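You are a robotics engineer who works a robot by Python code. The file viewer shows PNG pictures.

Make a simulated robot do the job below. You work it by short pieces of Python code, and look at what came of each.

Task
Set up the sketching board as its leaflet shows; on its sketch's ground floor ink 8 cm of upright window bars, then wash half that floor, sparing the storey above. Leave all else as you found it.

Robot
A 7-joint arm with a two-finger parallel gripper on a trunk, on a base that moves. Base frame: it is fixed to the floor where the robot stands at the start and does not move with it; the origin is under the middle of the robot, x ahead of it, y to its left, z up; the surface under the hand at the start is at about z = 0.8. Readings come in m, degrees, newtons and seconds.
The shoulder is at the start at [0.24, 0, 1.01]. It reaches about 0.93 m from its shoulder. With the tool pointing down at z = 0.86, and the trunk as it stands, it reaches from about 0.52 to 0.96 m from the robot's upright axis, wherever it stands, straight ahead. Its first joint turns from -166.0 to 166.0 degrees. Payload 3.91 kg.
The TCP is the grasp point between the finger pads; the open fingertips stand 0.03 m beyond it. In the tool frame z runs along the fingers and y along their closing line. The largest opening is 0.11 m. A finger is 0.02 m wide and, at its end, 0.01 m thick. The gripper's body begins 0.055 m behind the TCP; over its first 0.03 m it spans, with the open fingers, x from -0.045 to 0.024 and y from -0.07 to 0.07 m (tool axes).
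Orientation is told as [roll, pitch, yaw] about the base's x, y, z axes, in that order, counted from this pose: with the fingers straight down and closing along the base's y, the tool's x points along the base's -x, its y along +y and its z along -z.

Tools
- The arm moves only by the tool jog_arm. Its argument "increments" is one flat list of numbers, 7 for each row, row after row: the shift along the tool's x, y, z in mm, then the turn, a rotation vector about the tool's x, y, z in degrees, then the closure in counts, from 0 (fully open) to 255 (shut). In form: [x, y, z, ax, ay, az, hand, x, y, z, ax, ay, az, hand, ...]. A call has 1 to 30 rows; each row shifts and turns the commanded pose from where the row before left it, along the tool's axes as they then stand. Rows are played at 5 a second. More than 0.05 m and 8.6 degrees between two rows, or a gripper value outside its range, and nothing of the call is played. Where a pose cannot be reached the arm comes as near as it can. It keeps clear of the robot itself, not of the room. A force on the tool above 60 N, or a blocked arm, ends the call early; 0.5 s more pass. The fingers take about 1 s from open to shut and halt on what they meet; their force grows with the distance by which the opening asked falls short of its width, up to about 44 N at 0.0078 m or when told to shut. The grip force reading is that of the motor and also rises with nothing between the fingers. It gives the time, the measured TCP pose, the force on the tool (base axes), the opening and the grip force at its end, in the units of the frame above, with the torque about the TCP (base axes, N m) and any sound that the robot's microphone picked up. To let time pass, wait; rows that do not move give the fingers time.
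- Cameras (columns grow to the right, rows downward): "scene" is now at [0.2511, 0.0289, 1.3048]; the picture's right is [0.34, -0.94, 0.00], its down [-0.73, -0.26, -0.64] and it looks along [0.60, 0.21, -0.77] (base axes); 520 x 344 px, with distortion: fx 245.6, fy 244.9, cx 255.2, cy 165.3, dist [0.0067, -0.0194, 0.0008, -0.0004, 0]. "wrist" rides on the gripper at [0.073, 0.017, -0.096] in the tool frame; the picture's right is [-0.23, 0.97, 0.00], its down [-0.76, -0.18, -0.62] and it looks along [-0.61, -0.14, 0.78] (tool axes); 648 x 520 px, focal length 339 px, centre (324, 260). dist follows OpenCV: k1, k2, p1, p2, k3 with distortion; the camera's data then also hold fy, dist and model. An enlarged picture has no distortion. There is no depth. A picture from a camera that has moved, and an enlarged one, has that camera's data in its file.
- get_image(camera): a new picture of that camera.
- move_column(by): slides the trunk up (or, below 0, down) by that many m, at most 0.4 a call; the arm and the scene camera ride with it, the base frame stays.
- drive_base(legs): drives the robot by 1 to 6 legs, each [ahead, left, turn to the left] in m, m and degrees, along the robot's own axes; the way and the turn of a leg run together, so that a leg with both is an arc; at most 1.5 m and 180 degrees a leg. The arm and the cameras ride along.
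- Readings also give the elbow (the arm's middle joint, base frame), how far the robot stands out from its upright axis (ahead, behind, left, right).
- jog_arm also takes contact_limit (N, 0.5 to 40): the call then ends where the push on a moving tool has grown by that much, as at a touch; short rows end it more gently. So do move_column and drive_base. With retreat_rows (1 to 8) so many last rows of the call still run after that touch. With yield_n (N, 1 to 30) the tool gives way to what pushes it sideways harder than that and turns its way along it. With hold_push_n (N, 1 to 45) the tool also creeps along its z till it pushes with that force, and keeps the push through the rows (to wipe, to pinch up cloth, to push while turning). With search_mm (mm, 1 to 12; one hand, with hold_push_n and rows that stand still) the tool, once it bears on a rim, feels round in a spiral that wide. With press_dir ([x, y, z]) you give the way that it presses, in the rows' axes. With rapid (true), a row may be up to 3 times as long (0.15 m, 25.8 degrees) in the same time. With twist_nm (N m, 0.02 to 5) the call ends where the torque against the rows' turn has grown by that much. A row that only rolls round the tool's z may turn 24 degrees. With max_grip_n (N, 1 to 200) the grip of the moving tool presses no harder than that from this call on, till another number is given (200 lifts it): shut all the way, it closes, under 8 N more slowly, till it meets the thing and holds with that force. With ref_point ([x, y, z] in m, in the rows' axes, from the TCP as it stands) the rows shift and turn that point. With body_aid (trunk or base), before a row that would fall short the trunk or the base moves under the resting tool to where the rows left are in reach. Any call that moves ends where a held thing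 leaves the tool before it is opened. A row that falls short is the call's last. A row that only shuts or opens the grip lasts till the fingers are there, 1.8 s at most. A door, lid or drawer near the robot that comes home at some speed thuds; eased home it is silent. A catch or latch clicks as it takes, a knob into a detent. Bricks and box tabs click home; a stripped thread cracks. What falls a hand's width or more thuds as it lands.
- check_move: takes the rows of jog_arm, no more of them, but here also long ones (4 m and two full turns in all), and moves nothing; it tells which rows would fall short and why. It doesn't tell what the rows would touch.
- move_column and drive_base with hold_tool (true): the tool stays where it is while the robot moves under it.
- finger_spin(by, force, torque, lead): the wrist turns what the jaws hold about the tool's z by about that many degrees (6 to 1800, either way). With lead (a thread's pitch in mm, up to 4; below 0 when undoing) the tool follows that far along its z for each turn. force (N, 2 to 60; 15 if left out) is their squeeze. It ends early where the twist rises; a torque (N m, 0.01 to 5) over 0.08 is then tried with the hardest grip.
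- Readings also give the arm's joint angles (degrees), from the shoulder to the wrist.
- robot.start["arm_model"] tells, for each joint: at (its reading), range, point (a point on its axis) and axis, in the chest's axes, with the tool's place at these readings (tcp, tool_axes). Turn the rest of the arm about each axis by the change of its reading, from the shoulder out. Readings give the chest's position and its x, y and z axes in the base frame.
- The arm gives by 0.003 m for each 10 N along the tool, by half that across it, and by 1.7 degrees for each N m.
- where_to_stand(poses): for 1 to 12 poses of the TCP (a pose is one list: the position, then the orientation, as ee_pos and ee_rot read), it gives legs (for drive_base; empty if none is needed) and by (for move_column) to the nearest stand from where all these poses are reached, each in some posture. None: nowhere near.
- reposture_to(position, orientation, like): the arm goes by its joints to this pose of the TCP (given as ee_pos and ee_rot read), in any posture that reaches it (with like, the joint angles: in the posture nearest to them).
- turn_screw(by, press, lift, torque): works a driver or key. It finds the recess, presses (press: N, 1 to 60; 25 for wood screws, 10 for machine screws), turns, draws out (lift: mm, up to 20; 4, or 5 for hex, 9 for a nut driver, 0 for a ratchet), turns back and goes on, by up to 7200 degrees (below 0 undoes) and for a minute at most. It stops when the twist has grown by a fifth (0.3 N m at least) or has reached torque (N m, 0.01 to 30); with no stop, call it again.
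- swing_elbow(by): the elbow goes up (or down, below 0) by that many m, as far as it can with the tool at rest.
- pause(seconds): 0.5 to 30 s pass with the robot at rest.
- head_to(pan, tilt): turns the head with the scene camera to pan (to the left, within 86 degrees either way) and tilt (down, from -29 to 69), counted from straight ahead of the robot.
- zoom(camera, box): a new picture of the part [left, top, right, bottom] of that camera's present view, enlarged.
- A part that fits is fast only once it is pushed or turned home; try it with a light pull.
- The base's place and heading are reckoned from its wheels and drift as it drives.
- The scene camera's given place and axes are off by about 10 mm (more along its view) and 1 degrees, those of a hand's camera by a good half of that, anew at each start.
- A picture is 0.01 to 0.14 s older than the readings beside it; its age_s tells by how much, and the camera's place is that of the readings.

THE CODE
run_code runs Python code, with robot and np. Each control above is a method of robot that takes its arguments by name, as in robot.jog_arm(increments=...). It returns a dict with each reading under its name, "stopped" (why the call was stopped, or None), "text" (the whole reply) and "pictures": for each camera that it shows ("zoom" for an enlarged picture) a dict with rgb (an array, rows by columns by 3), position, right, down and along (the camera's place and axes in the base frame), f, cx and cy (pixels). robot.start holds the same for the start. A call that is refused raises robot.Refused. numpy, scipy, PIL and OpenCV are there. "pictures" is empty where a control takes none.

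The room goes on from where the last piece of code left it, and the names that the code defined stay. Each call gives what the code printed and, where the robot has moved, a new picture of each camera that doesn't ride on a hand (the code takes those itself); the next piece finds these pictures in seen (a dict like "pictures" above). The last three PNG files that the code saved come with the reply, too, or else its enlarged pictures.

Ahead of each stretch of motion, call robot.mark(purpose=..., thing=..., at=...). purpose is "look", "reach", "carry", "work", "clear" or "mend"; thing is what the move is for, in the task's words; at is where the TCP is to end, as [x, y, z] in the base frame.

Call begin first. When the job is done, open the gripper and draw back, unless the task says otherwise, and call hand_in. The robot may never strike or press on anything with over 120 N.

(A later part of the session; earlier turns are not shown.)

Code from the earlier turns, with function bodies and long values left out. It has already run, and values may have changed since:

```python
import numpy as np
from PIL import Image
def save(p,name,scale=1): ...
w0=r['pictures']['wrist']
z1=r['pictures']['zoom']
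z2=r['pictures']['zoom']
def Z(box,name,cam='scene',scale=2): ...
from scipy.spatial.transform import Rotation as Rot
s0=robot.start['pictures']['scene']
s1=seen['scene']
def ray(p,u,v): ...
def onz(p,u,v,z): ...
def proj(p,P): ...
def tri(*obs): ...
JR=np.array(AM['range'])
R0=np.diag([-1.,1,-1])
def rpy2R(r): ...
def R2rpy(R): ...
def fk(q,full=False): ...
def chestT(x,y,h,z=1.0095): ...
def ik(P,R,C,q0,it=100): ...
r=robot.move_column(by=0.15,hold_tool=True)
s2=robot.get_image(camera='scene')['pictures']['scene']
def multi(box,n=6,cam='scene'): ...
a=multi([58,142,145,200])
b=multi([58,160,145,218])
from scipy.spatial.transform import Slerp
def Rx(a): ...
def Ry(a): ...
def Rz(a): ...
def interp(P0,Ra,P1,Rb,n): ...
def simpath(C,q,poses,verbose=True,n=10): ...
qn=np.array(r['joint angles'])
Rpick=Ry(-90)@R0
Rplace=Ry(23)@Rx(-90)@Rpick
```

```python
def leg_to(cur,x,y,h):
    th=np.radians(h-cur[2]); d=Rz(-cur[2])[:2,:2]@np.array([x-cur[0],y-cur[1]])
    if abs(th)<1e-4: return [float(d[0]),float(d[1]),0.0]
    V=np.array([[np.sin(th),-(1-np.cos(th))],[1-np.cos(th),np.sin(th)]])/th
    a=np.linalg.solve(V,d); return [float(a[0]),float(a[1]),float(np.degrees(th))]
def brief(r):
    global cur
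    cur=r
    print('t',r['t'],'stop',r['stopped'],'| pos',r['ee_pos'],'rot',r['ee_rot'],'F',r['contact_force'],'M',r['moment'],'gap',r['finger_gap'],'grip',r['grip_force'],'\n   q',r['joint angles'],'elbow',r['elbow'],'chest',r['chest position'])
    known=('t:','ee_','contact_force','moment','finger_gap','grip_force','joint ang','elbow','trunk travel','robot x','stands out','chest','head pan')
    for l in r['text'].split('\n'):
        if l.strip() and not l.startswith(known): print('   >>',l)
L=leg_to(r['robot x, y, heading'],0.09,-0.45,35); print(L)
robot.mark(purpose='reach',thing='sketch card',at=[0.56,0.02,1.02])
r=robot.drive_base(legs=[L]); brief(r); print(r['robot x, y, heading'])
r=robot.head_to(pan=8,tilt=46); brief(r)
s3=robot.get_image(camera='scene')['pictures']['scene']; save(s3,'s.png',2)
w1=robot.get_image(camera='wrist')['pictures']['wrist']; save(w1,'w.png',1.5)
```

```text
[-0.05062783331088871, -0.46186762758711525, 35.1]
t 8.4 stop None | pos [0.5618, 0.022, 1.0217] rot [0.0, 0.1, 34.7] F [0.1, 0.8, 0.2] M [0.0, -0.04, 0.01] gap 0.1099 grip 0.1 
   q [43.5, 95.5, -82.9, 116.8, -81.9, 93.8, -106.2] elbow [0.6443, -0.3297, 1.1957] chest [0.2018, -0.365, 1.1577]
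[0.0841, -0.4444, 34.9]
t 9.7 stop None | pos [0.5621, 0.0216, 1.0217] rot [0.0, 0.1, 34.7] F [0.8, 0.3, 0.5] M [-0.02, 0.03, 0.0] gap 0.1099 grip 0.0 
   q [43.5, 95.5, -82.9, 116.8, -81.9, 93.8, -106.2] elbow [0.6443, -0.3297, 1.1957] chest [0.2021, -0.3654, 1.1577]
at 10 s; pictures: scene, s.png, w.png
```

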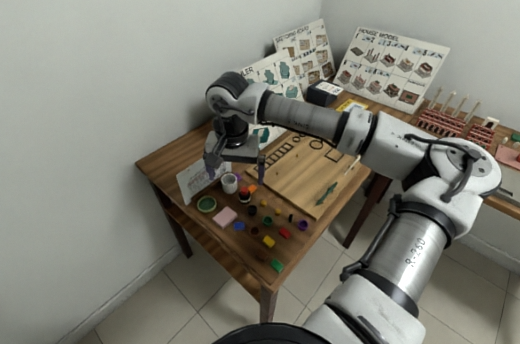

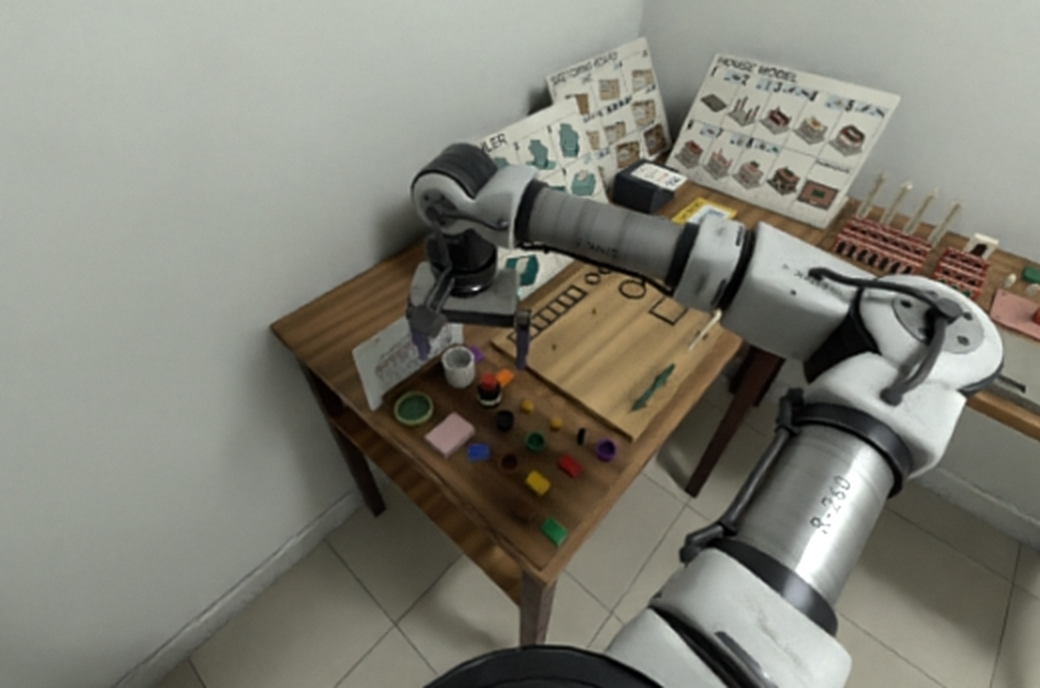

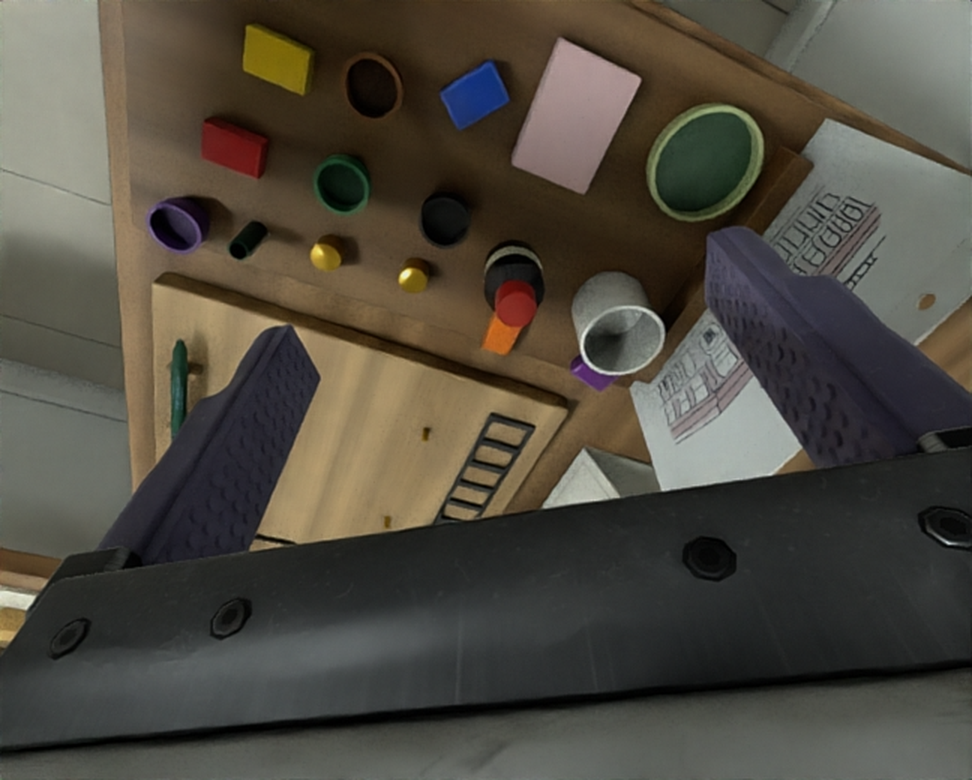

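```python
import pickle
w1r=cur
zc=multi([165,148,252,206+8]); save(zc,'a.png',2.5)
zp=multi([245,135,332,193]); save(zp,'b.png',2.5)
zl=multi([262,15,349,73+22]); save(zl,'c.png',2.5)
print(zc['f'],zp['f'])
```

```text
1285.6 1464.2
at 10 s; pictures: a.png, b.png, c.png
```

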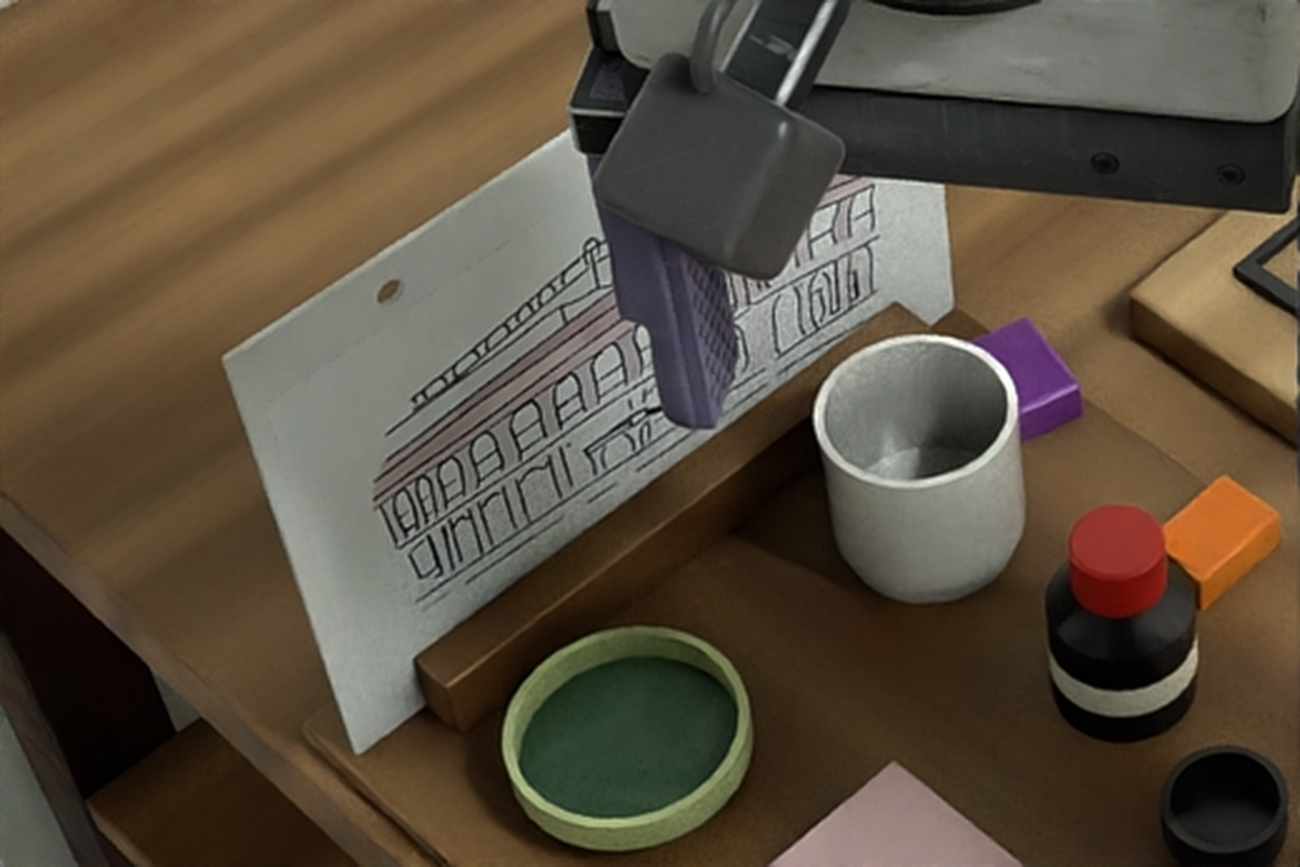

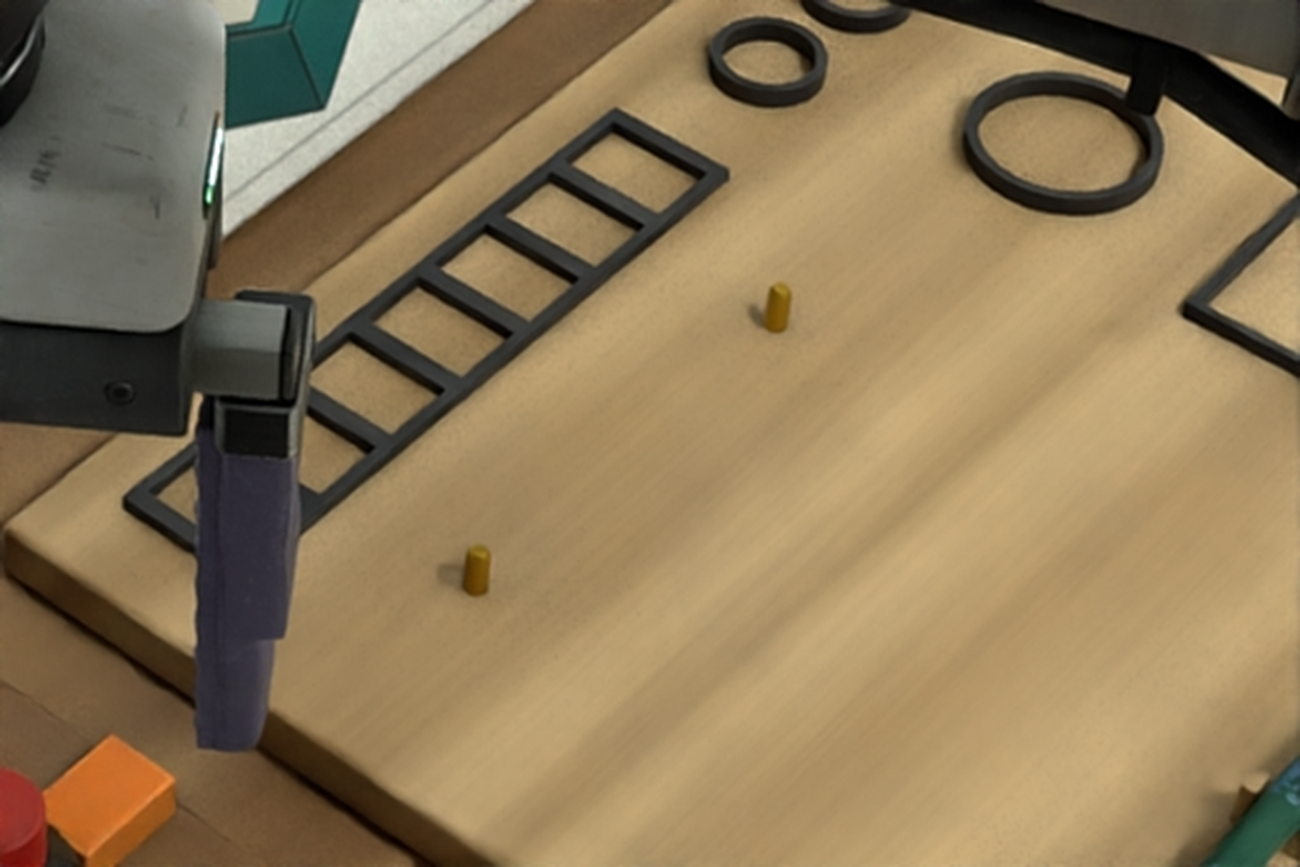

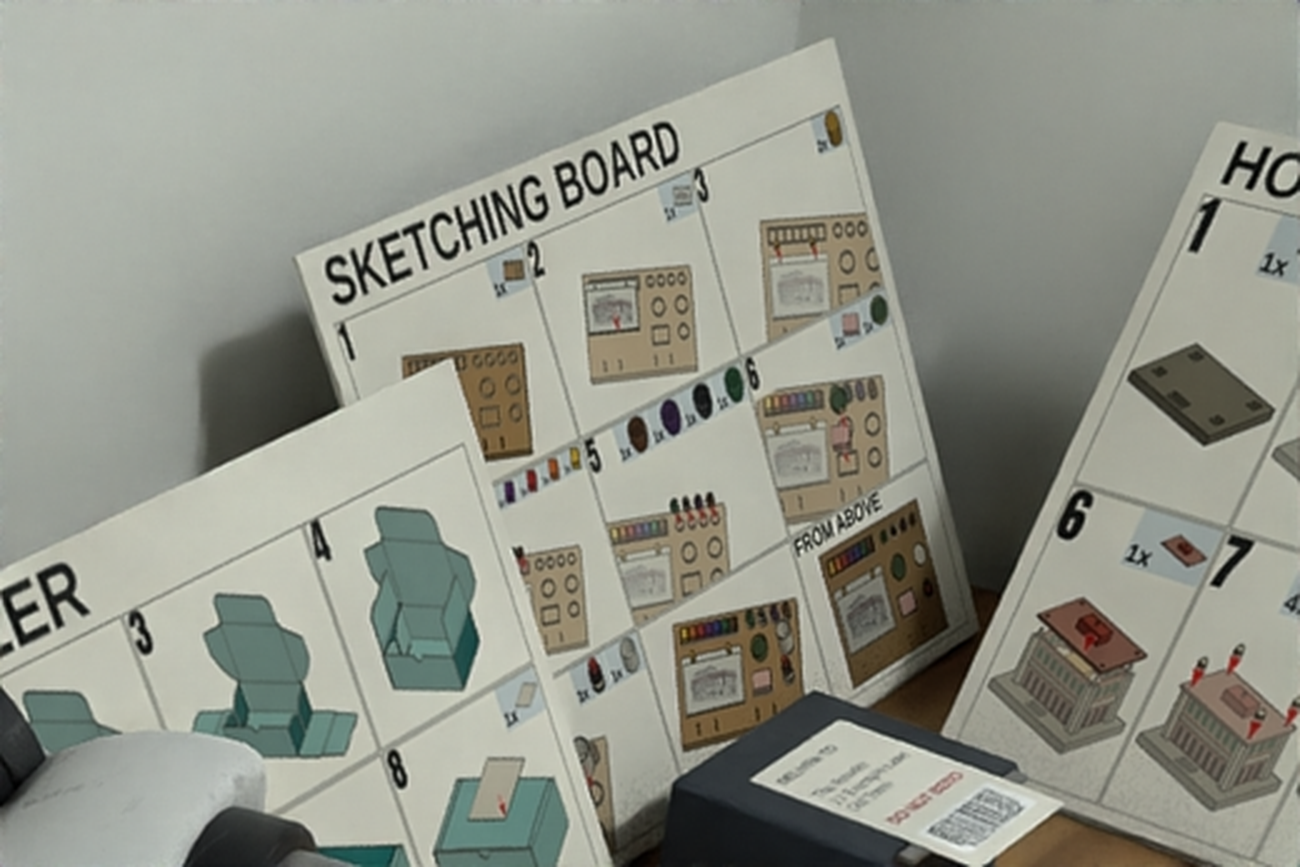

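```python
wa=multi([240,268,348,360],cam='wrist'); save(wa,'a.png',1.6)
wb=multi([540,150,648,237],cam='wrist'); save(wb,'b.png',1.6)
wc=multi([400,60,648,330],cam='wrist'); save(wc,'c.png',1.6)
print(wa['f'],wb['f'],wc['f'],wa['rgb'].shape)
```

```text
1918.6 2028.8 653.7 (520, 648, 3)
at 10 s; pictures: a.png, b.png, c.png
```

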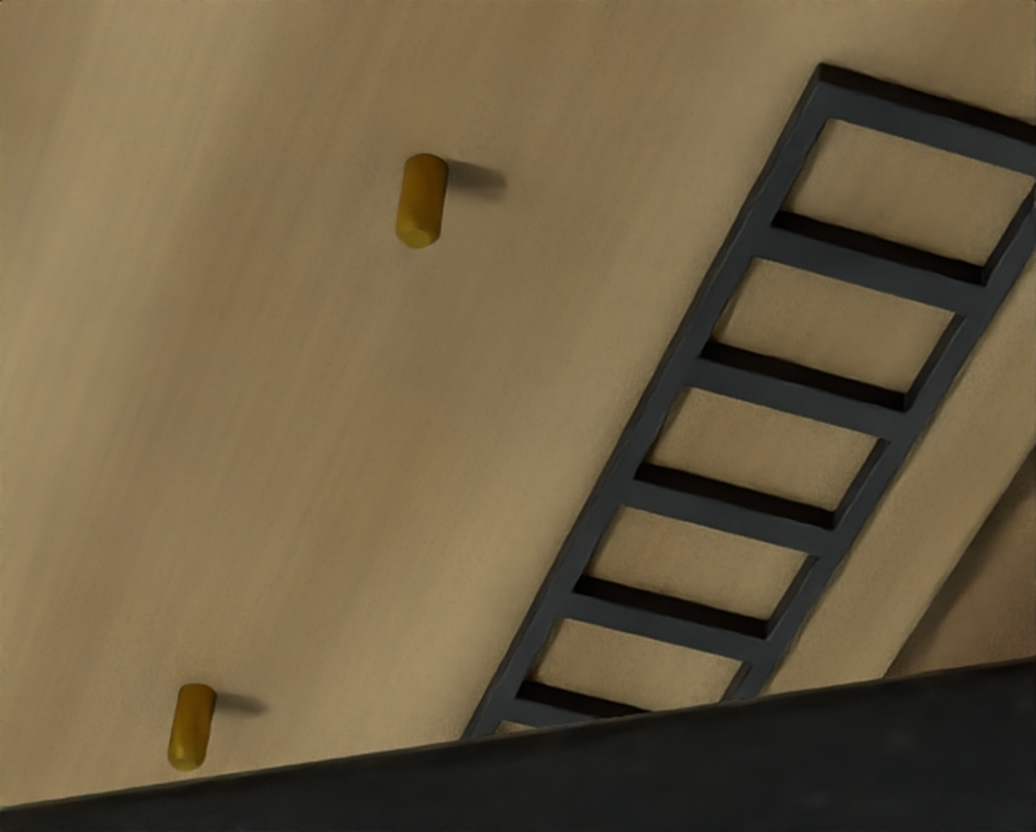

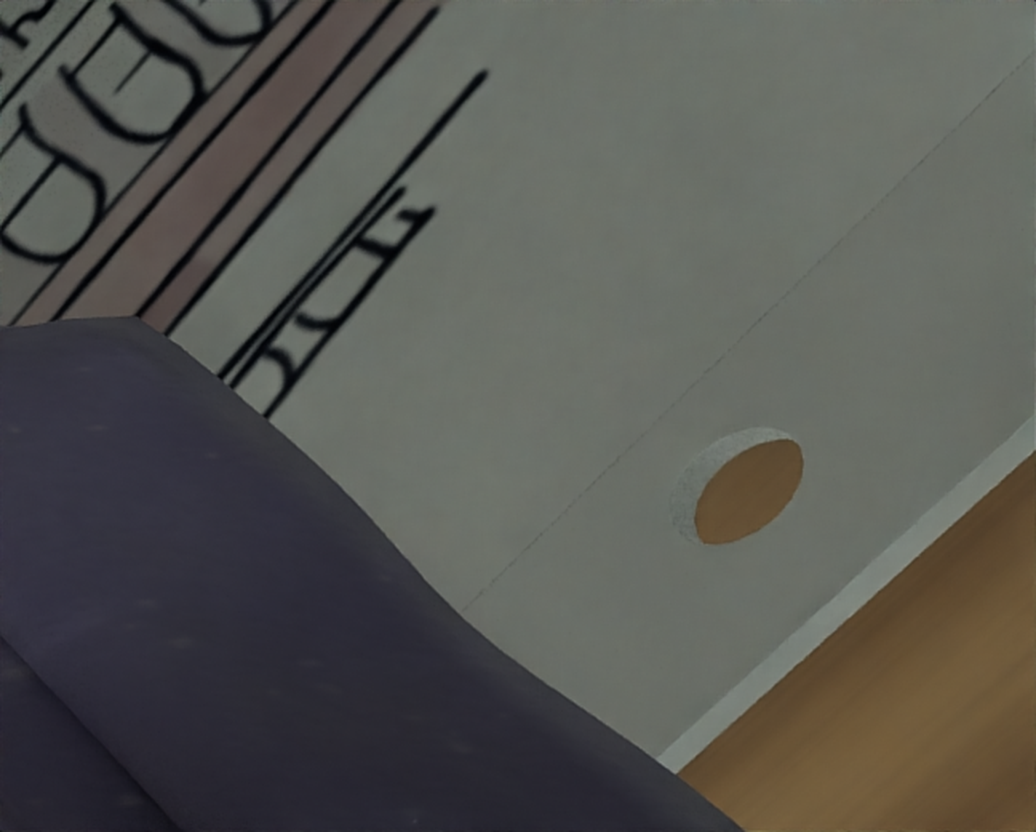

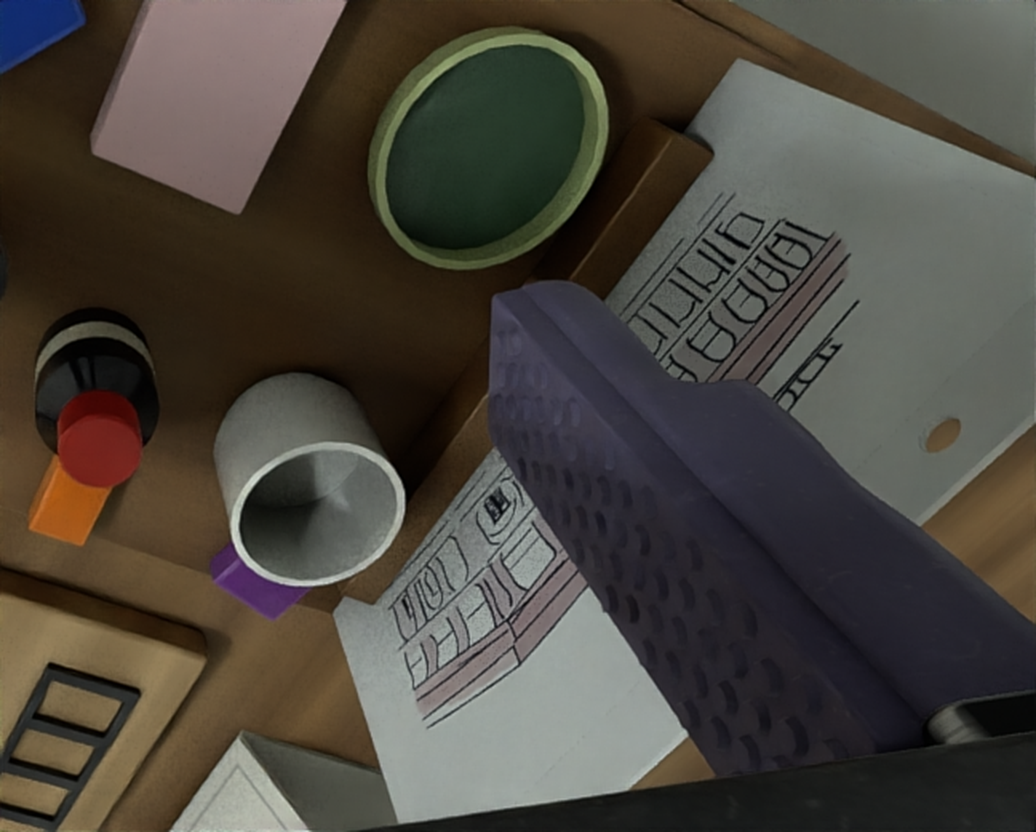

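```python
k=2.5;m=1.6
P={}
P['cardBL']=tri((zc,357/k,754/k),(wc,738/m,59/m))
P['hole1']=tri((zc,389/k,291/k),(wb,750/m,492/m))
P['cardBR']=tri((zc,954/k,310/k),(wc,333/m,612/m))
P['pin1top']=tri((zp,479/k,549/k),(wa,418/m,237/m))
P['pin2top']=tri((zp,781/k,286/k),(wa,186/m,761/m))
P['pin1base']=tri((zp,476/k,588/k),(wa,426/m,168/m))
P['pin2base']=tri((zp,777/k,325/k),(wa,198/m,695/m))
P['ladderTL']=tri((zp,123/k,500/k),(wc,140/m,690/m))
P['redcap']=tri((zc,1117/k,542/k),(wc,99/m,447/m))
P['cup']=tri((zc,916/k,411/k),(wc,317/m,514/m))
for n,v in P.items(): print(n,v)
def ony(p,u,v,y):
    o,d=ray(p,u,v); return o+d*(y-o[1])/d[1]
for y in (0.18,0.185,0.19):
    print(y,'TL',ony(zc,222/k,356/k,y),'BL',ony(zc,357/k,754/k,y),'hole',ony(zc,389/k,291/k,y))
y=P['hole1'][0][1]
print([ony(wb,u/m,v/m,y) for u,v in [(795,435),(680,535),(700,450),(770,530)]])
```

```text
cardBL (array([0.4772, 0.1846, 0.8065]), [0.0016, 0.0016])
hole1 (array([0.5168, 0.1783, 0.9463]), [0.0012, 0.0012])
cardBR (array([0.6971, 0.2059, 0.7739]), [0.0, 0.0])
pin1top (array([0.7747, 0.0524, 0.8235]), [0.0004, 0.0004])
pin2top (array([0.8962, 0.0527, 0.8237]), [0.0008, 0.0008])
pin1base (array([0.7746, 0.0521, 0.8102]), [0.0003, 0.0003])
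pin2base (array([0.897 , 0.0526, 0.8102]), [0.0004, 0.0004])
ladderTL (array([0.7399, 0.1349, 0.8078]), [0.0006, 0.0006])
redcap (array([0.6206, 0.0618, 0.8588]), [0.001, 0.001])
cup (array([0.6237, 0.1365, 0.8454]), [0.0008, 0.0008])
0.18 TL [0.4771 0.18   0.9545] BL [0.4763 0.18   0.8102] hole [0.5174 0.18   0.9428]
0.185 TL [0.4791 0.185  0.9491] BL [0.4782 0.185  0.8033] hole [0.5198 0.185  0.9373]
0.19 TL [0.481  0.19   0.9437] BL [0.4802 0.19   0.7963] hole [0.5222 0.19   0.9317]
[array([0.5136, 0.1783, 0.9471]), array([0.521 , 0.1783, 0.9466]), array([0.5169, 0.1783, 0.9432]), array([0.5181, 0.1783, 0.9507])]
at 10 s; pictures: none, as the robot has not moved
```

```python
def pose(r=None):
    r=r or cur
    return np.array(r['ee_pos'],float),rpy2R(r['ee_rot'])
def g2c(g): return float(np.clip(255*(1-g/0.11),0,255))
HAND=0.0
def plan(wps,v=0.18,w=36,blend=0.03,start=None,vend=None):
    """wps: list of (P,R or None,closure or None). Smooth rows at 5 Hz."""
    P0,Ra=start if start is not None else pose()
    Ps=[np.array(P0,float)];Rs=[Ra];Hs=[HAND]
    for wp in wps:
        Ps.append(np.array(wp[0],float));Rs.append(wp[1] if len(wp)>1 and wp[1] is not None else Rs[-1]);Hs.append(wp[2] if len(wp)>2 and wp[2] is not None else Hs[-1])
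    vs=[(wp[3] if len(wp)>3 else v) for wp in wps]
    dur=[max(np.linalg.norm(Ps[i+1]-Ps[i])/vs[i],np.degrees(Rot.from_matrix(Rs[i].T@Rs[i+1]).magnitude())/w,0.05) for i in range(len(wps))]
    tt=np.r_[0,np.cumsum(dur)];sl=Slerp(tt,Rot.from_matrix(Rs));Ps=np.array(Ps)
    win=blend/0.1  # seconds of smoothing
    n=int(np.ceil((tt[-1]+win)/0.2));sc=(tt[-1]+win)/(n*0.2);out=[]
    for i in range(1,n+1):
        ts=np.clip(i*0.2*sc-np.linspace(0,win,9),0,tt[-1])
        p=np.array([np.interp(ts,tt,Ps[:,j]).mean() for j in range(3)])
        out.append((p,sl(ts).mean().as_matrix(),float(np.interp(ts,tt,Hs).mean())))
    out[-1]=(Ps[-1],Rs[-1],Hs[-1])
    rows=[];p0,r0=np.array(P0,float),Ra
    for p,R,h in out:
        rows.append(list(1000*r0.T@(p-p0))+list(np.degrees(Rot.from_matrix(r0.T@R).as_rotvec()))+[h]);p0,r0=p,R
    return rows
def flat(rows): return [round(float(x),4) for r_ in rows for x in r_]
def chk(rows):
    if len(rows)>30:
        # merge pairs for the check only
        m=[]
        for i in range(0,len(rows),2):
            if i+1<len(rows):
                a,b=np.array(rows[i]),np.array(rows[i+1]);Ra=Rot.from_rotvec(np.radians(a[3:6]))
                m.append(list(a[:3]+Ra.apply(b[:3]))+list(np.degrees((Ra*Rot.from_rotvec(np.radians(b[3:6]))).as_rotvec()))+[b[6]])
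            else: m.append(rows[i])
        rows=m
    r=robot.check_move(increments=flat(rows)); print(len(rows),'rows:',r['text']); return r
def play(rows,quiet=False,**kw):
    global HAND,cur
    for i in range(0,len(rows),30):
        r=robot.jog_arm(increments=flat(rows[i:i+30]),**kw);cur=r
        HAND=rows[i:i+30][-1][6]
        if r['stopped']: break
    if not quiet or r['stopped']: brief(r)
    return r
def go(wps,v=0.18,w=36,blend=0.03,start=None,**kw): return play(plan(wps,v,w,blend,start),**kw)
AL=70
Rp=Ry(-AL)@R0
rows=plan([([0.44,0.10,1.02],Rz(12)@Ry(-45)@R0,g2c(0.08)),([0.415,0.185,0.935],Rp,g2c(0.05))])
chk(rows)
def chestnow():
    C=np.eye(4);C[:3,:3]=np.array(cur['chest axes']).T;C[:3,3]=cur['chest position'];return C
print(cur['chest axes']); print((chestnow()@fk(cur['joint angles']))[:3,3],cur['ee_pos'])
```

```text
13 rows: every row is in reach
[[0.8224, 0.5689, 0.0], [-0.5689, 0.8224, 0.0], [0.0, 0.0, 1.0]]
[0.5622 0.0225 1.0205] [0.5621, 0.0216, 1.0217]
at 10 s; pictures: scene
```

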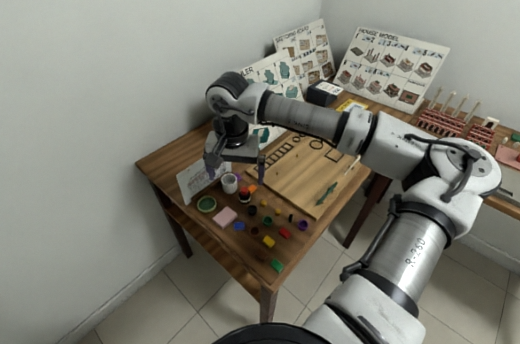

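```python
robot.mark(purpose='reach',thing='sketch card',at=[0.49,0.185,0.91])
r=play(rows); w2r=cur
w2=robot.get_image(camera='wrist')['pictures']['wrist']; save(w2,'w.png',1.6)
zc2=multi([140,140,270,226]); save(zc2,'a.png',2.5)
```

```text
t 13.1 stop None | pos [0.4139, 0.1841, 0.9348] rot [0.9, -70.2, -0.9] F [0.3, -0.8, 0.2] M [-0.02, 0.0, -0.05] gap 0.05 grip 0.0 
   q [-24.2, 104.9, -128.8, 99.2, -110.7, 113.6, -25.7] elbow [0.4417, 0.0072, 1.2286] chest [0.2017, -0.3663, 1.1566]
   >> joints allow a turn about the tool's z of: [190.0, -150.0]
at 13 s; pictures: scene, w.png, a.png
```

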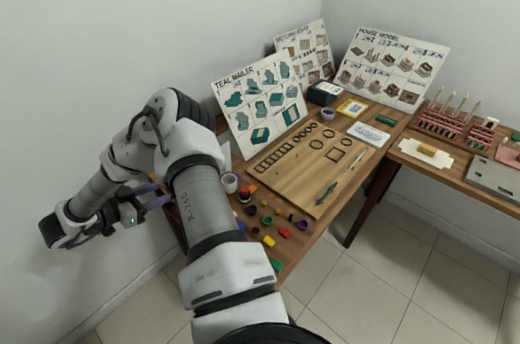

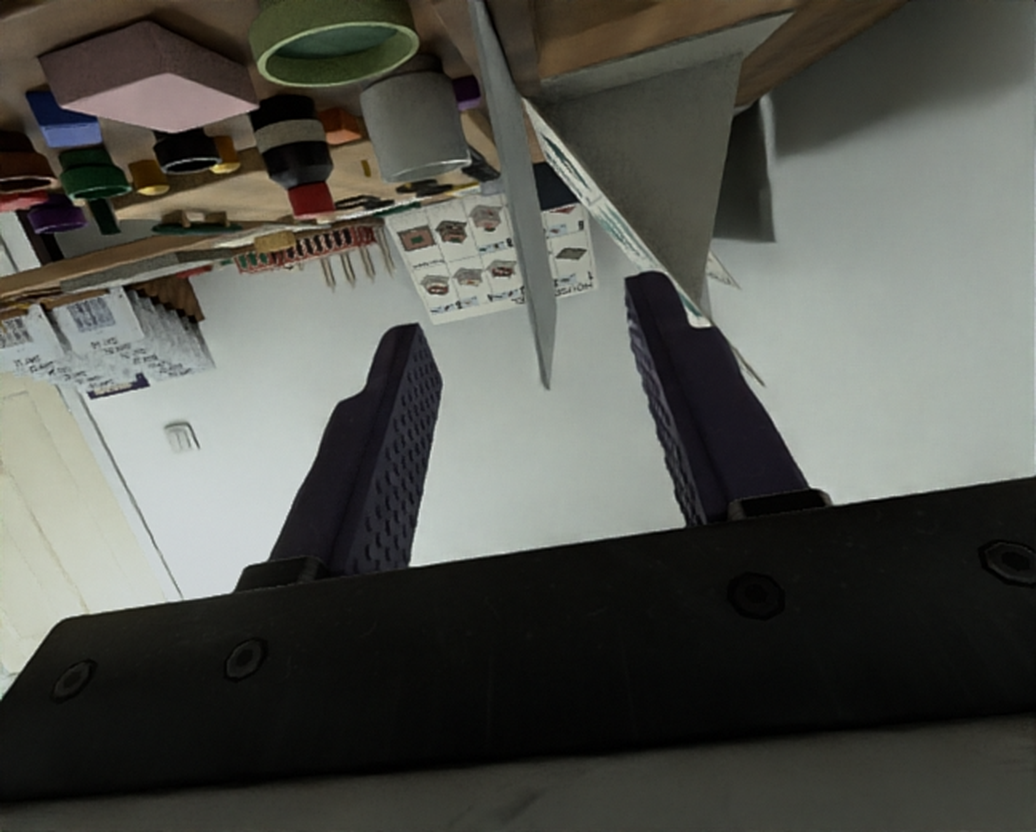

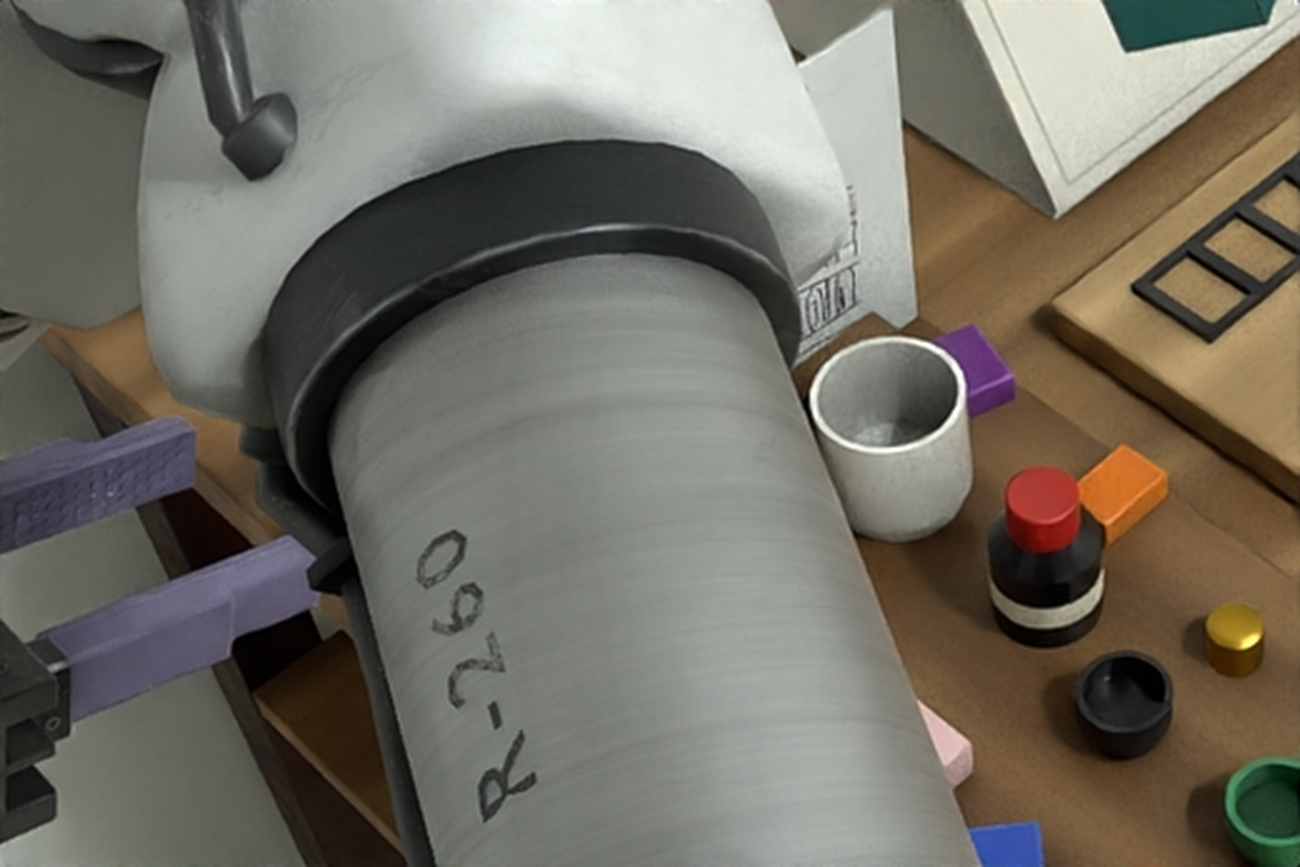

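```python
wd=multi([230,140,450,316],cam='wrist',n=3); 
from PIL import ImageDraw
def t2w(pt,r=None):
    P_,R_=pose(r); return P_+R_@np.array(pt)
def draw(p,pts,name,scale=1.6,lines=()):
    im=Image.fromarray(p['rgb']).resize((int(p['rgb'].shape[1]*scale),int(p['rgb'].shape[0]*scale)),Image.LANCZOS);d=ImageDraw.Draw(im)
    for X in pts:
        u,v=proj(p,X)*scale; d.line([u-5,v,u+5,v],fill=(255,0,0));d.line([u,v-5,u,v+5],fill=(255,0,0))
    for L in lines:
        d.line([tuple(proj(p,X)*scale) for X in L],fill=(0,255,255))
    im.save(name)
draw(wd,[t2w([sx*0.01,sy*0.025,0.03]) for sx in(-1,1) for sy in(-1,1)],'a.png')
we=multi([170,0,390,176],cam='wrist',n=3); save(we,'b.png',1.6)
zb=multi([235,110,385,222],n=3); save(zb,'c.png',2.5)
zt=multi([205,165,330,280],n=3)
zp2=multi([245,135,332,193],n=6)
```

```text
at 13 s; pictures: a.png, b.png, c.png
```

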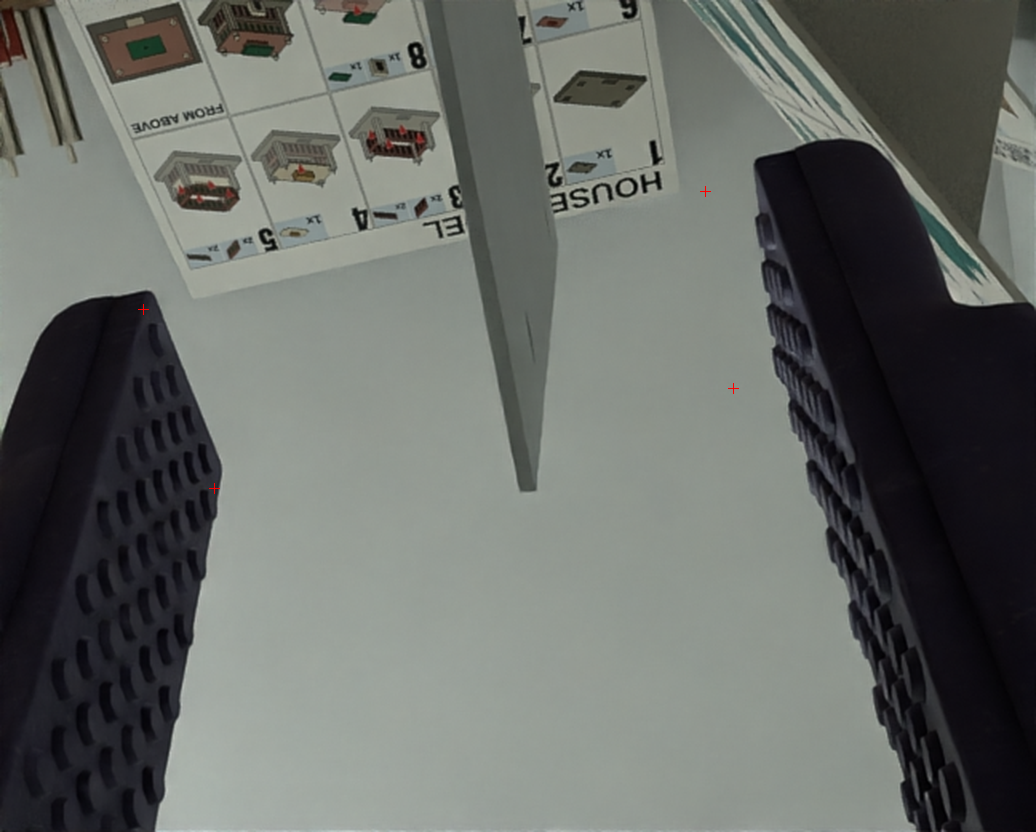

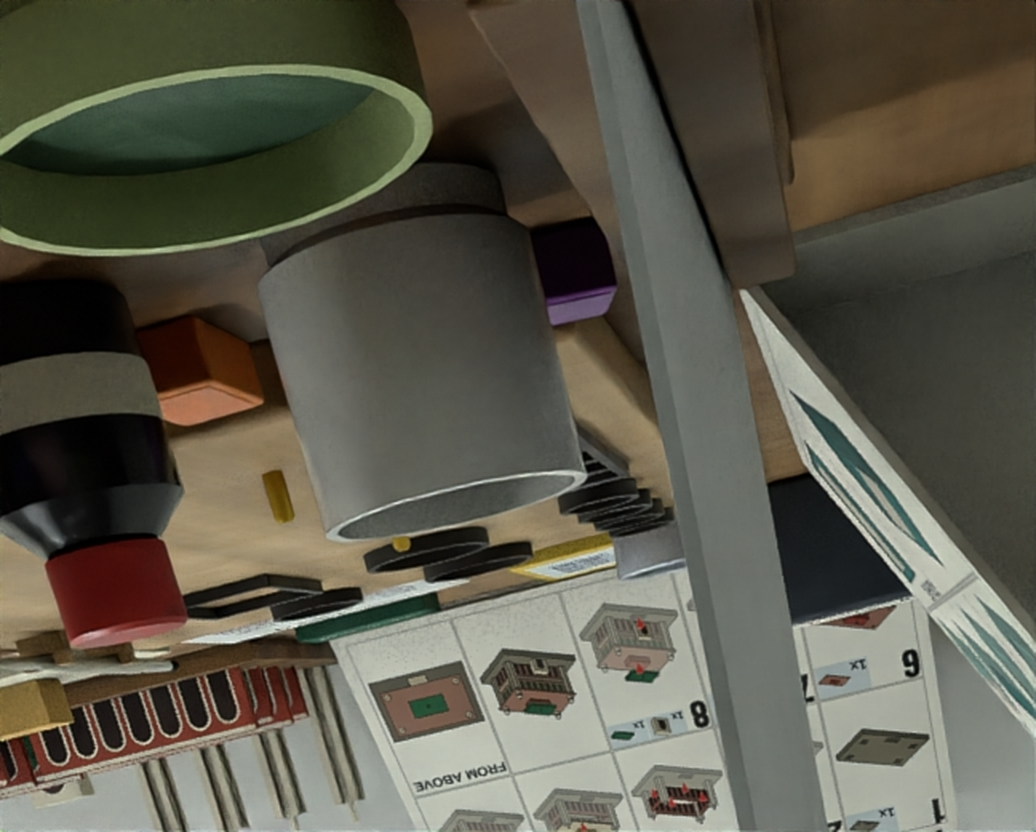

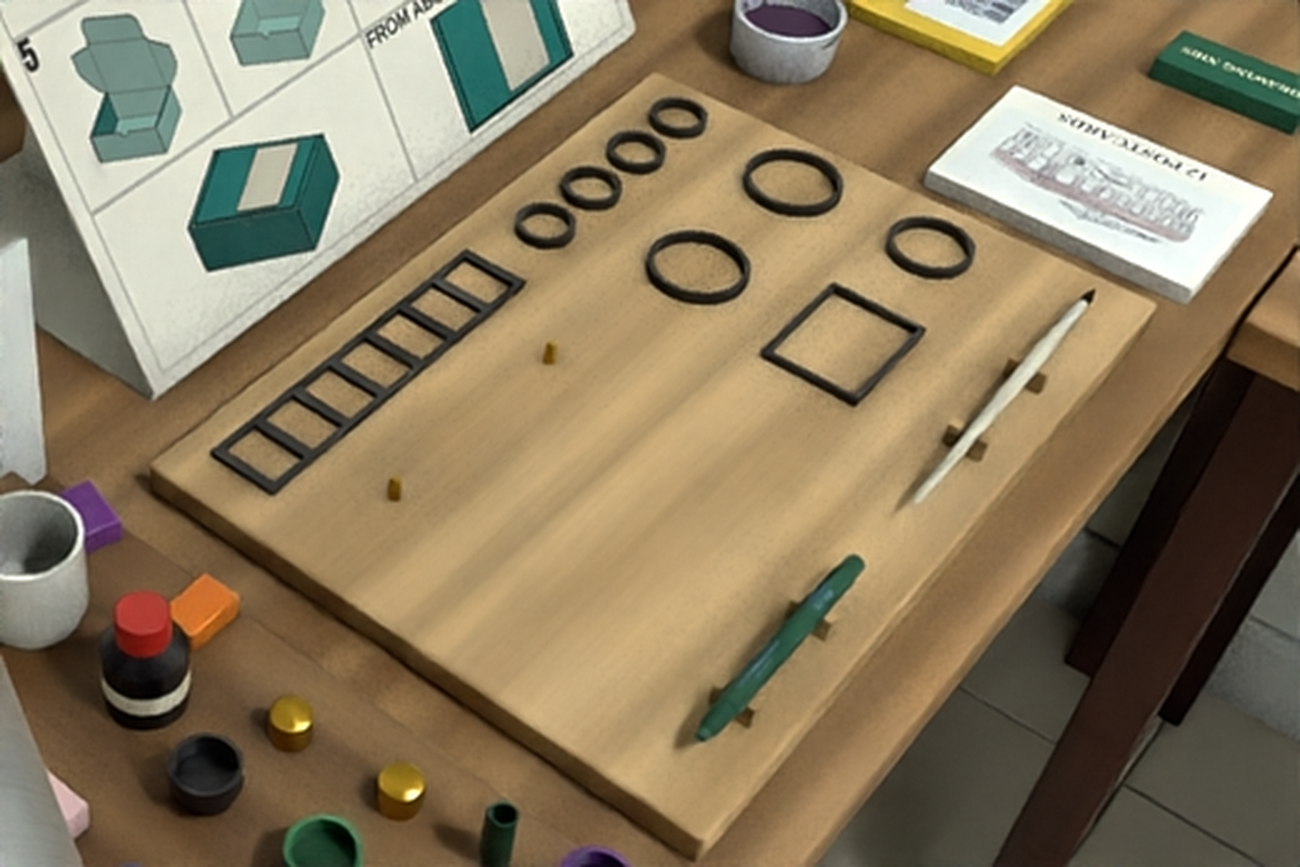

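```python
from scipy.optimize import least_squares
CAL={'w':np.zeros(6),'s':np.zeros(6)}; DR={}
def tag(p,cam,stand): p['cam']=cam;p['stand']=stand;return p
for p in (s0,s1,s2,z1,z2): tag(p,'s',1)
tag(w0,'w',1)
for p in (s3,zc,zp,zl,zc2,zb,zt,zp2): tag(p,'s',2)
for p in (w1,wa,wb,wc,w2,wd,we): tag(p,'w',2)
REF=2
def corr(p,cal=None,dr=None):
    cal=cal or CAL; dr=DR if dr is None else dr
    c=cal[p['cam']];R=np.array([p['right'],p['down'],p['along']]).T
    U,_,Vt=np.linalg.svd(R);R=U@Vt
    pos=np.array(p['position'])+R@c[:3];R=R@Rot.from_rotvec(c[3:]).as_matrix()
    if p['stand'] in dr:
        d=dr[p['stand']];Q=Rot.from_rotvec([0,0,d[2]]).as_matrix();c0=np.array([0.8,0,0]);pos=Q@(pos-c0)+c0+[d[0],d[1],0];R=Q@R
    q=dict(p);q.update(position=pos,right=R[:,0],down=R[:,1],along=R[:,2]);return q
OBS=[]
def ob(name,p,u,v,sc=1,sig=None): OBS.append((name,p,u/sc,v/sc,sig or 1))
def obs(name,*L):
    for x in L: ob(name,*x)
obs('pin1top',(zp,479,549,k),(wa,418,237,m),(we,285,520,m))
obs('pin1base',(zp,476,588,k),(wa,426,168,m),(we,273,473,m),(z1,269,283),(w0,441,349,1.5))
obs('pin2top',(zp,781,286,k),(wa,186,761,m),(we,402,549,m))
obs('pin2base',(zp,777,325,k),(wa,198,695,m),(z1,283.5,231),(w0,481,465,1.5))
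obs('redcap',(zc,1117,542,k),(wc,99,447,m),(we,126,632,m),(z2,229.5,120),(w0,361,131,1.5))
obs('cuprim',(zc,916,411,k),(wc,317,514,m),(we,457,504,m),(z2,167,107.5),(w0,510,85,1.5))
obs('saucer',(zc,628,724,k),(wc,488,148,m),(z2,138,196))
obs('cardTL',(zc,222,356,k),(wd,520,491,m),(z2,61,138))
obs('cardTR',(zc2,890,8,k),(wd,556,243,m),(w0,702,288,1.5),(z2,141,4))
obs('cardBL',(zc,357,754,k),(wc,738,59,m),(z2,76,223))
obs('cardBR',(zc,954,310,k),(wc,333,612,m),(w0,620,165,1.5))
obs('hole1',(zc,389,291,k),(wb,750,492,m))
obs('ladTL',(zp,123,499,k),(wc,140,690,m),(w0,545,282,1.5))
obs('ladBL',(wa,820,80,m),(zb,272,487,k),(w0,485,293,1.5))
obs('or1',(zc,1225,476,k),(wc,84,545,m),(we,263,402,m),(w0,446,215,1.5))
obs('or2',(zc,1280,515,k),(wc,28,529,m),(we,190,426,m),(w0,414,223,1.5))
obs('pu1',(zc,1027,318,k),(wc,274,619,m),(we,603,315,m),(w0,582,191,1.5))
obs('gold1',(w1,413,279,1.5),(zb,291,714,k),(z2,279,140),(w0,294,191,1.5))
obs('gold2',(w1,325,256,1.5),(zb,401,779,k),(w2,150,189,m),(z2,328,149),(w0,213,220,1.5))
obs('hmTL',(zl,1217,123,k),(wd,680,190,m),(s2,277,281,2))
obs('hmTR',(s3,899,94,2),(wd,194,298,m),(s2,434,269,2))
TOB=[(wd,w2r,1,-1,152/m,291/m),(wd,w2r,-1,-1,222/m,468/m),(wd,w2r,1,1,755/m,158/m),
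     (w1,w1r,1,-1,290/1.5,325/1.5),(w1,w1r,-1,-1,320/1.5,376/1.5),(wc,w1r,1,1,493/m,294/m),(wc,w1r,-1,1,489/m,430/m),
     (zc,w1r,1,1,716/k,427/k),(zp,w1r,1,-1,197/k,746/k),(zc2,w2r,-1,1,195/k,430/k),(zc2,w2r,1,1,193/k,487/k)]
PTS={};FIN=np.array([0.01,0.0008,0.03]);ZC=[]
def ba(verbose=True):
    global CAL,DR,PTS,FIN
    names=sorted({o[0] for o in OBS});stands=sorted({o[1]['stand'] for o in OBS}-{REF})
    for n in names:
        if n not in PTS: PTS[n]=tri(*[(corr(o[1]),o[2],o[3]) for o in OBS if o[0]==n])[0]
    x0=np.r_[CAL['w'],CAL['s'],FIN,np.array([DR.get(s,np.zeros(3)) for s in stands]).ravel(),np.array([PTS[n] for n in names]).ravel()]
    def un(x):
        i=15+3*len(stands);return {'w':x[:6],'s':x[6:12]},x[12:15],{s:x[15+3*j:18+3*j] for j,s in enumerate(stands)},{n:x[i+3*j:i+3+3*j] for j,n in enumerate(names)}
    def res(x,show=False):
        cal,fin,dr,pts=un(x);cache={};o=[]
        def C(p):
            if id(p) not in cache: cache[id(p)]=corr(p,cal,dr)
            return cache[id(p)]
        for n,p,u,v,s in OBS:
            e=proj(C(p),pts[n])-[u,v];sg=s*np.hypot(0.7,0.0008*p['f']);o+=list(e/sg)
            if show and np.linalg.norm(e/sg)>2: print(n,p['cam'],p['stand'],round(p['f']),e.round(1))
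        for p,r_,sx,sy,u,v in TOB:
            X=t2w([sx*fin[0],sy*(r_['finger_gap']/2+fin[1]),fin[2]],r_);e=proj(corr(p,cal,{}),X)-[u,v];sg=np.hypot(0.7,(0.002 if p['cam']=='w' else 0.001)*p['f']);o+=list(e/sg)
            if show: print('tool',p['cam'],sx,sy,e.round(1))
        o+=list(cal['w']/np.r_[[0.005]*3,[0.01]*3])+list(cal['s']/np.r_[[0.01]*3,[0.017]*3])+list((fin-[0.01,0.0008,0.03])/[0.001,0.0005,0.0005])
        for s in stands:o+=list(dr[s]/[0.03,0.03,0.03])
        for f_ in ZC:o+=list(np.atleast_1d(f_(pts)))
        return np.array(o)
    sol=least_squares(res,x0,loss='soft_l1',x_scale=0.01,max_nfev=40);CAL,FIN,DR,PTS=un(sol.x)
    res(sol.x,verbose);sd=np.sqrt(np.diag(np.linalg.inv(sol.jac.T@sol.jac)))
    for c,i in (('w',0),('s',6)):print(c,CAL[c][:3]*1000,np.degrees(CAL[c][3:]),'sd',sd[i:i+3]*1000,np.degrees(sd[i+3:i+6]))
    print(FIN,DR,'cost',sol.cost,len(sol.fun))
ba()
for n,v in PTS.items():print(n,v)
```

```text
redcap w 1 339 [-2.4  0.3]
cuprim w 1 339 [0.3 1.8]
saucer s 2 1286 [-0.7  3.1]
cardTR s 1 529 [-0.7 -7.6]
or2 w 2 1000 [-3.7  0. ]
gold2 w 2 339 [2.3 0.1]
hmTR s 2 246 [0.4 1.4]
tool w 1 -1 [-0.3 -9.4]
tool w -1 -1 [ -1.7 -13.4]
tool w 1 1 [-1.4 -8.4]
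tool w 1 -1 [1.5 1. ]
tool w -1 -1 [0.5 0.9]
tool w 1 1 [0.8 4.2]
tool w -1 1 [0.5 2.1]
tool s 1 1 [-0.2 -0.1]
tool s 1 -1 [ 0.4 -0.1]
tool s -1 1 [0.7 0.5]
tool s 1 1 [ 0.6 -1.4]
w [-1.1838  2.6284  3.4709] [-0.4169 -0.4159  0.1857] sd [0.4366 0.825  0.5709] [0.1967 0.1591 0.1072]
s [ 0.1863 -1.4586  5.5772] [0.1565 0.213  0.4275] sd [1.8562 1.6691 1.2798] [0.1433 0.169  0.1163]
[0.0092 0.001  0.0294] {1: array([-0.0034, -0.0005, -0.0013])} cost 60.0676691362319 192
cardBL [0.485  0.1853 0.8072]
cardBR [0.6824 0.1814 0.8115]
cardTL [0.4837 0.1809 0.9546]
cardTR [0.6838 0.1811 0.9542]
cuprim [0.6235 0.1293 0.8589]
gold1 [0.6489 0.0025 0.8244]
gold2 [ 0.6533 -0.0512  0.8242]
hmTL [1.6427 0.2439 1.0656]
hmTR [ 1.6401 -0.1727  1.0661]
hole1 [0.5248 0.1827 0.9429]
ladBL [0.7367 0.0899 0.8239]
ladTL [0.7392 0.1287 0.8189]
or1 [0.6825 0.0805 0.8214]
or2 [0.683  0.0614 0.8216]
pin1base [0.774  0.0488 0.8192]
pin1top [0.7743 0.0489 0.8316]
pin2base [0.8942 0.0483 0.8194]
pin2top [0.8934 0.0483 0.8322]
pu1 [0.6872 0.1572 0.822 ]
redcap [0.6231 0.0596 0.8657]
saucer [0.5253 0.1284 0.8278]
at 13 s; pictures: none, as the robot has not moved
```

```python
r=robot.get_image(camera='wrist'); print(r.keys()); print(r['text'])
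def mount(p,r_):
    P_,R_=pose(r_);return R_.T@(p['position']-P_),R_.T@np.array([p['right'],p['down'],p['along']]).T
for p,r_ in ((w0,robot.start),(w1,w1r),(wc,w1r),(w2,w2r),(wd,w2r),(r['pictures']['wrist'],w2r)): 
    a,b=mount(p,r_);print(a,b.T.ravel())
draw(corr(wc),[t2w([sx*0.0092,sy*0.056,0.0294],w1r) for sx in(-1,1) for sy in(-1,1)],'a.png')
```

```text
dict_keys(['stopped', 'text', 'taken', 'pictures'])
taken
[ 0.072   0.017  -0.0951] [-0.2275  0.9738  0.0001 -0.7621 -0.178  -0.6226 -0.6063 -0.1417  0.7826]
[ 0.074   0.0171 -0.0932] [-0.2274  0.9738  0.0005 -0.7609 -0.1775 -0.6241 -0.6076 -0.1424  0.7814]
[ 0.074   0.0171 -0.0932] [-0.2274  0.9738  0.0005 -0.7609 -0.1775 -0.6241 -0.6076 -0.1424  0.7814]
[ 0.0728  0.017  -0.0953] [-0.2271  0.9739  0.0007 -0.7618 -0.1771 -0.6231 -0.6067 -0.142   0.7822]
[ 0.0728  0.017  -0.0953] [-0.2271  0.9739  0.0007 -0.7618 -0.1771 -0.6231 -0.6067 -0.142   0.7822]
[ 0.0728  0.017  -0.0953] [-0.2271  0.9739  0.0007 -0.7618 -0.1771 -0.6231 -0.6067 -0.142   0.7822]
at 13 s; pictures: a.png
```

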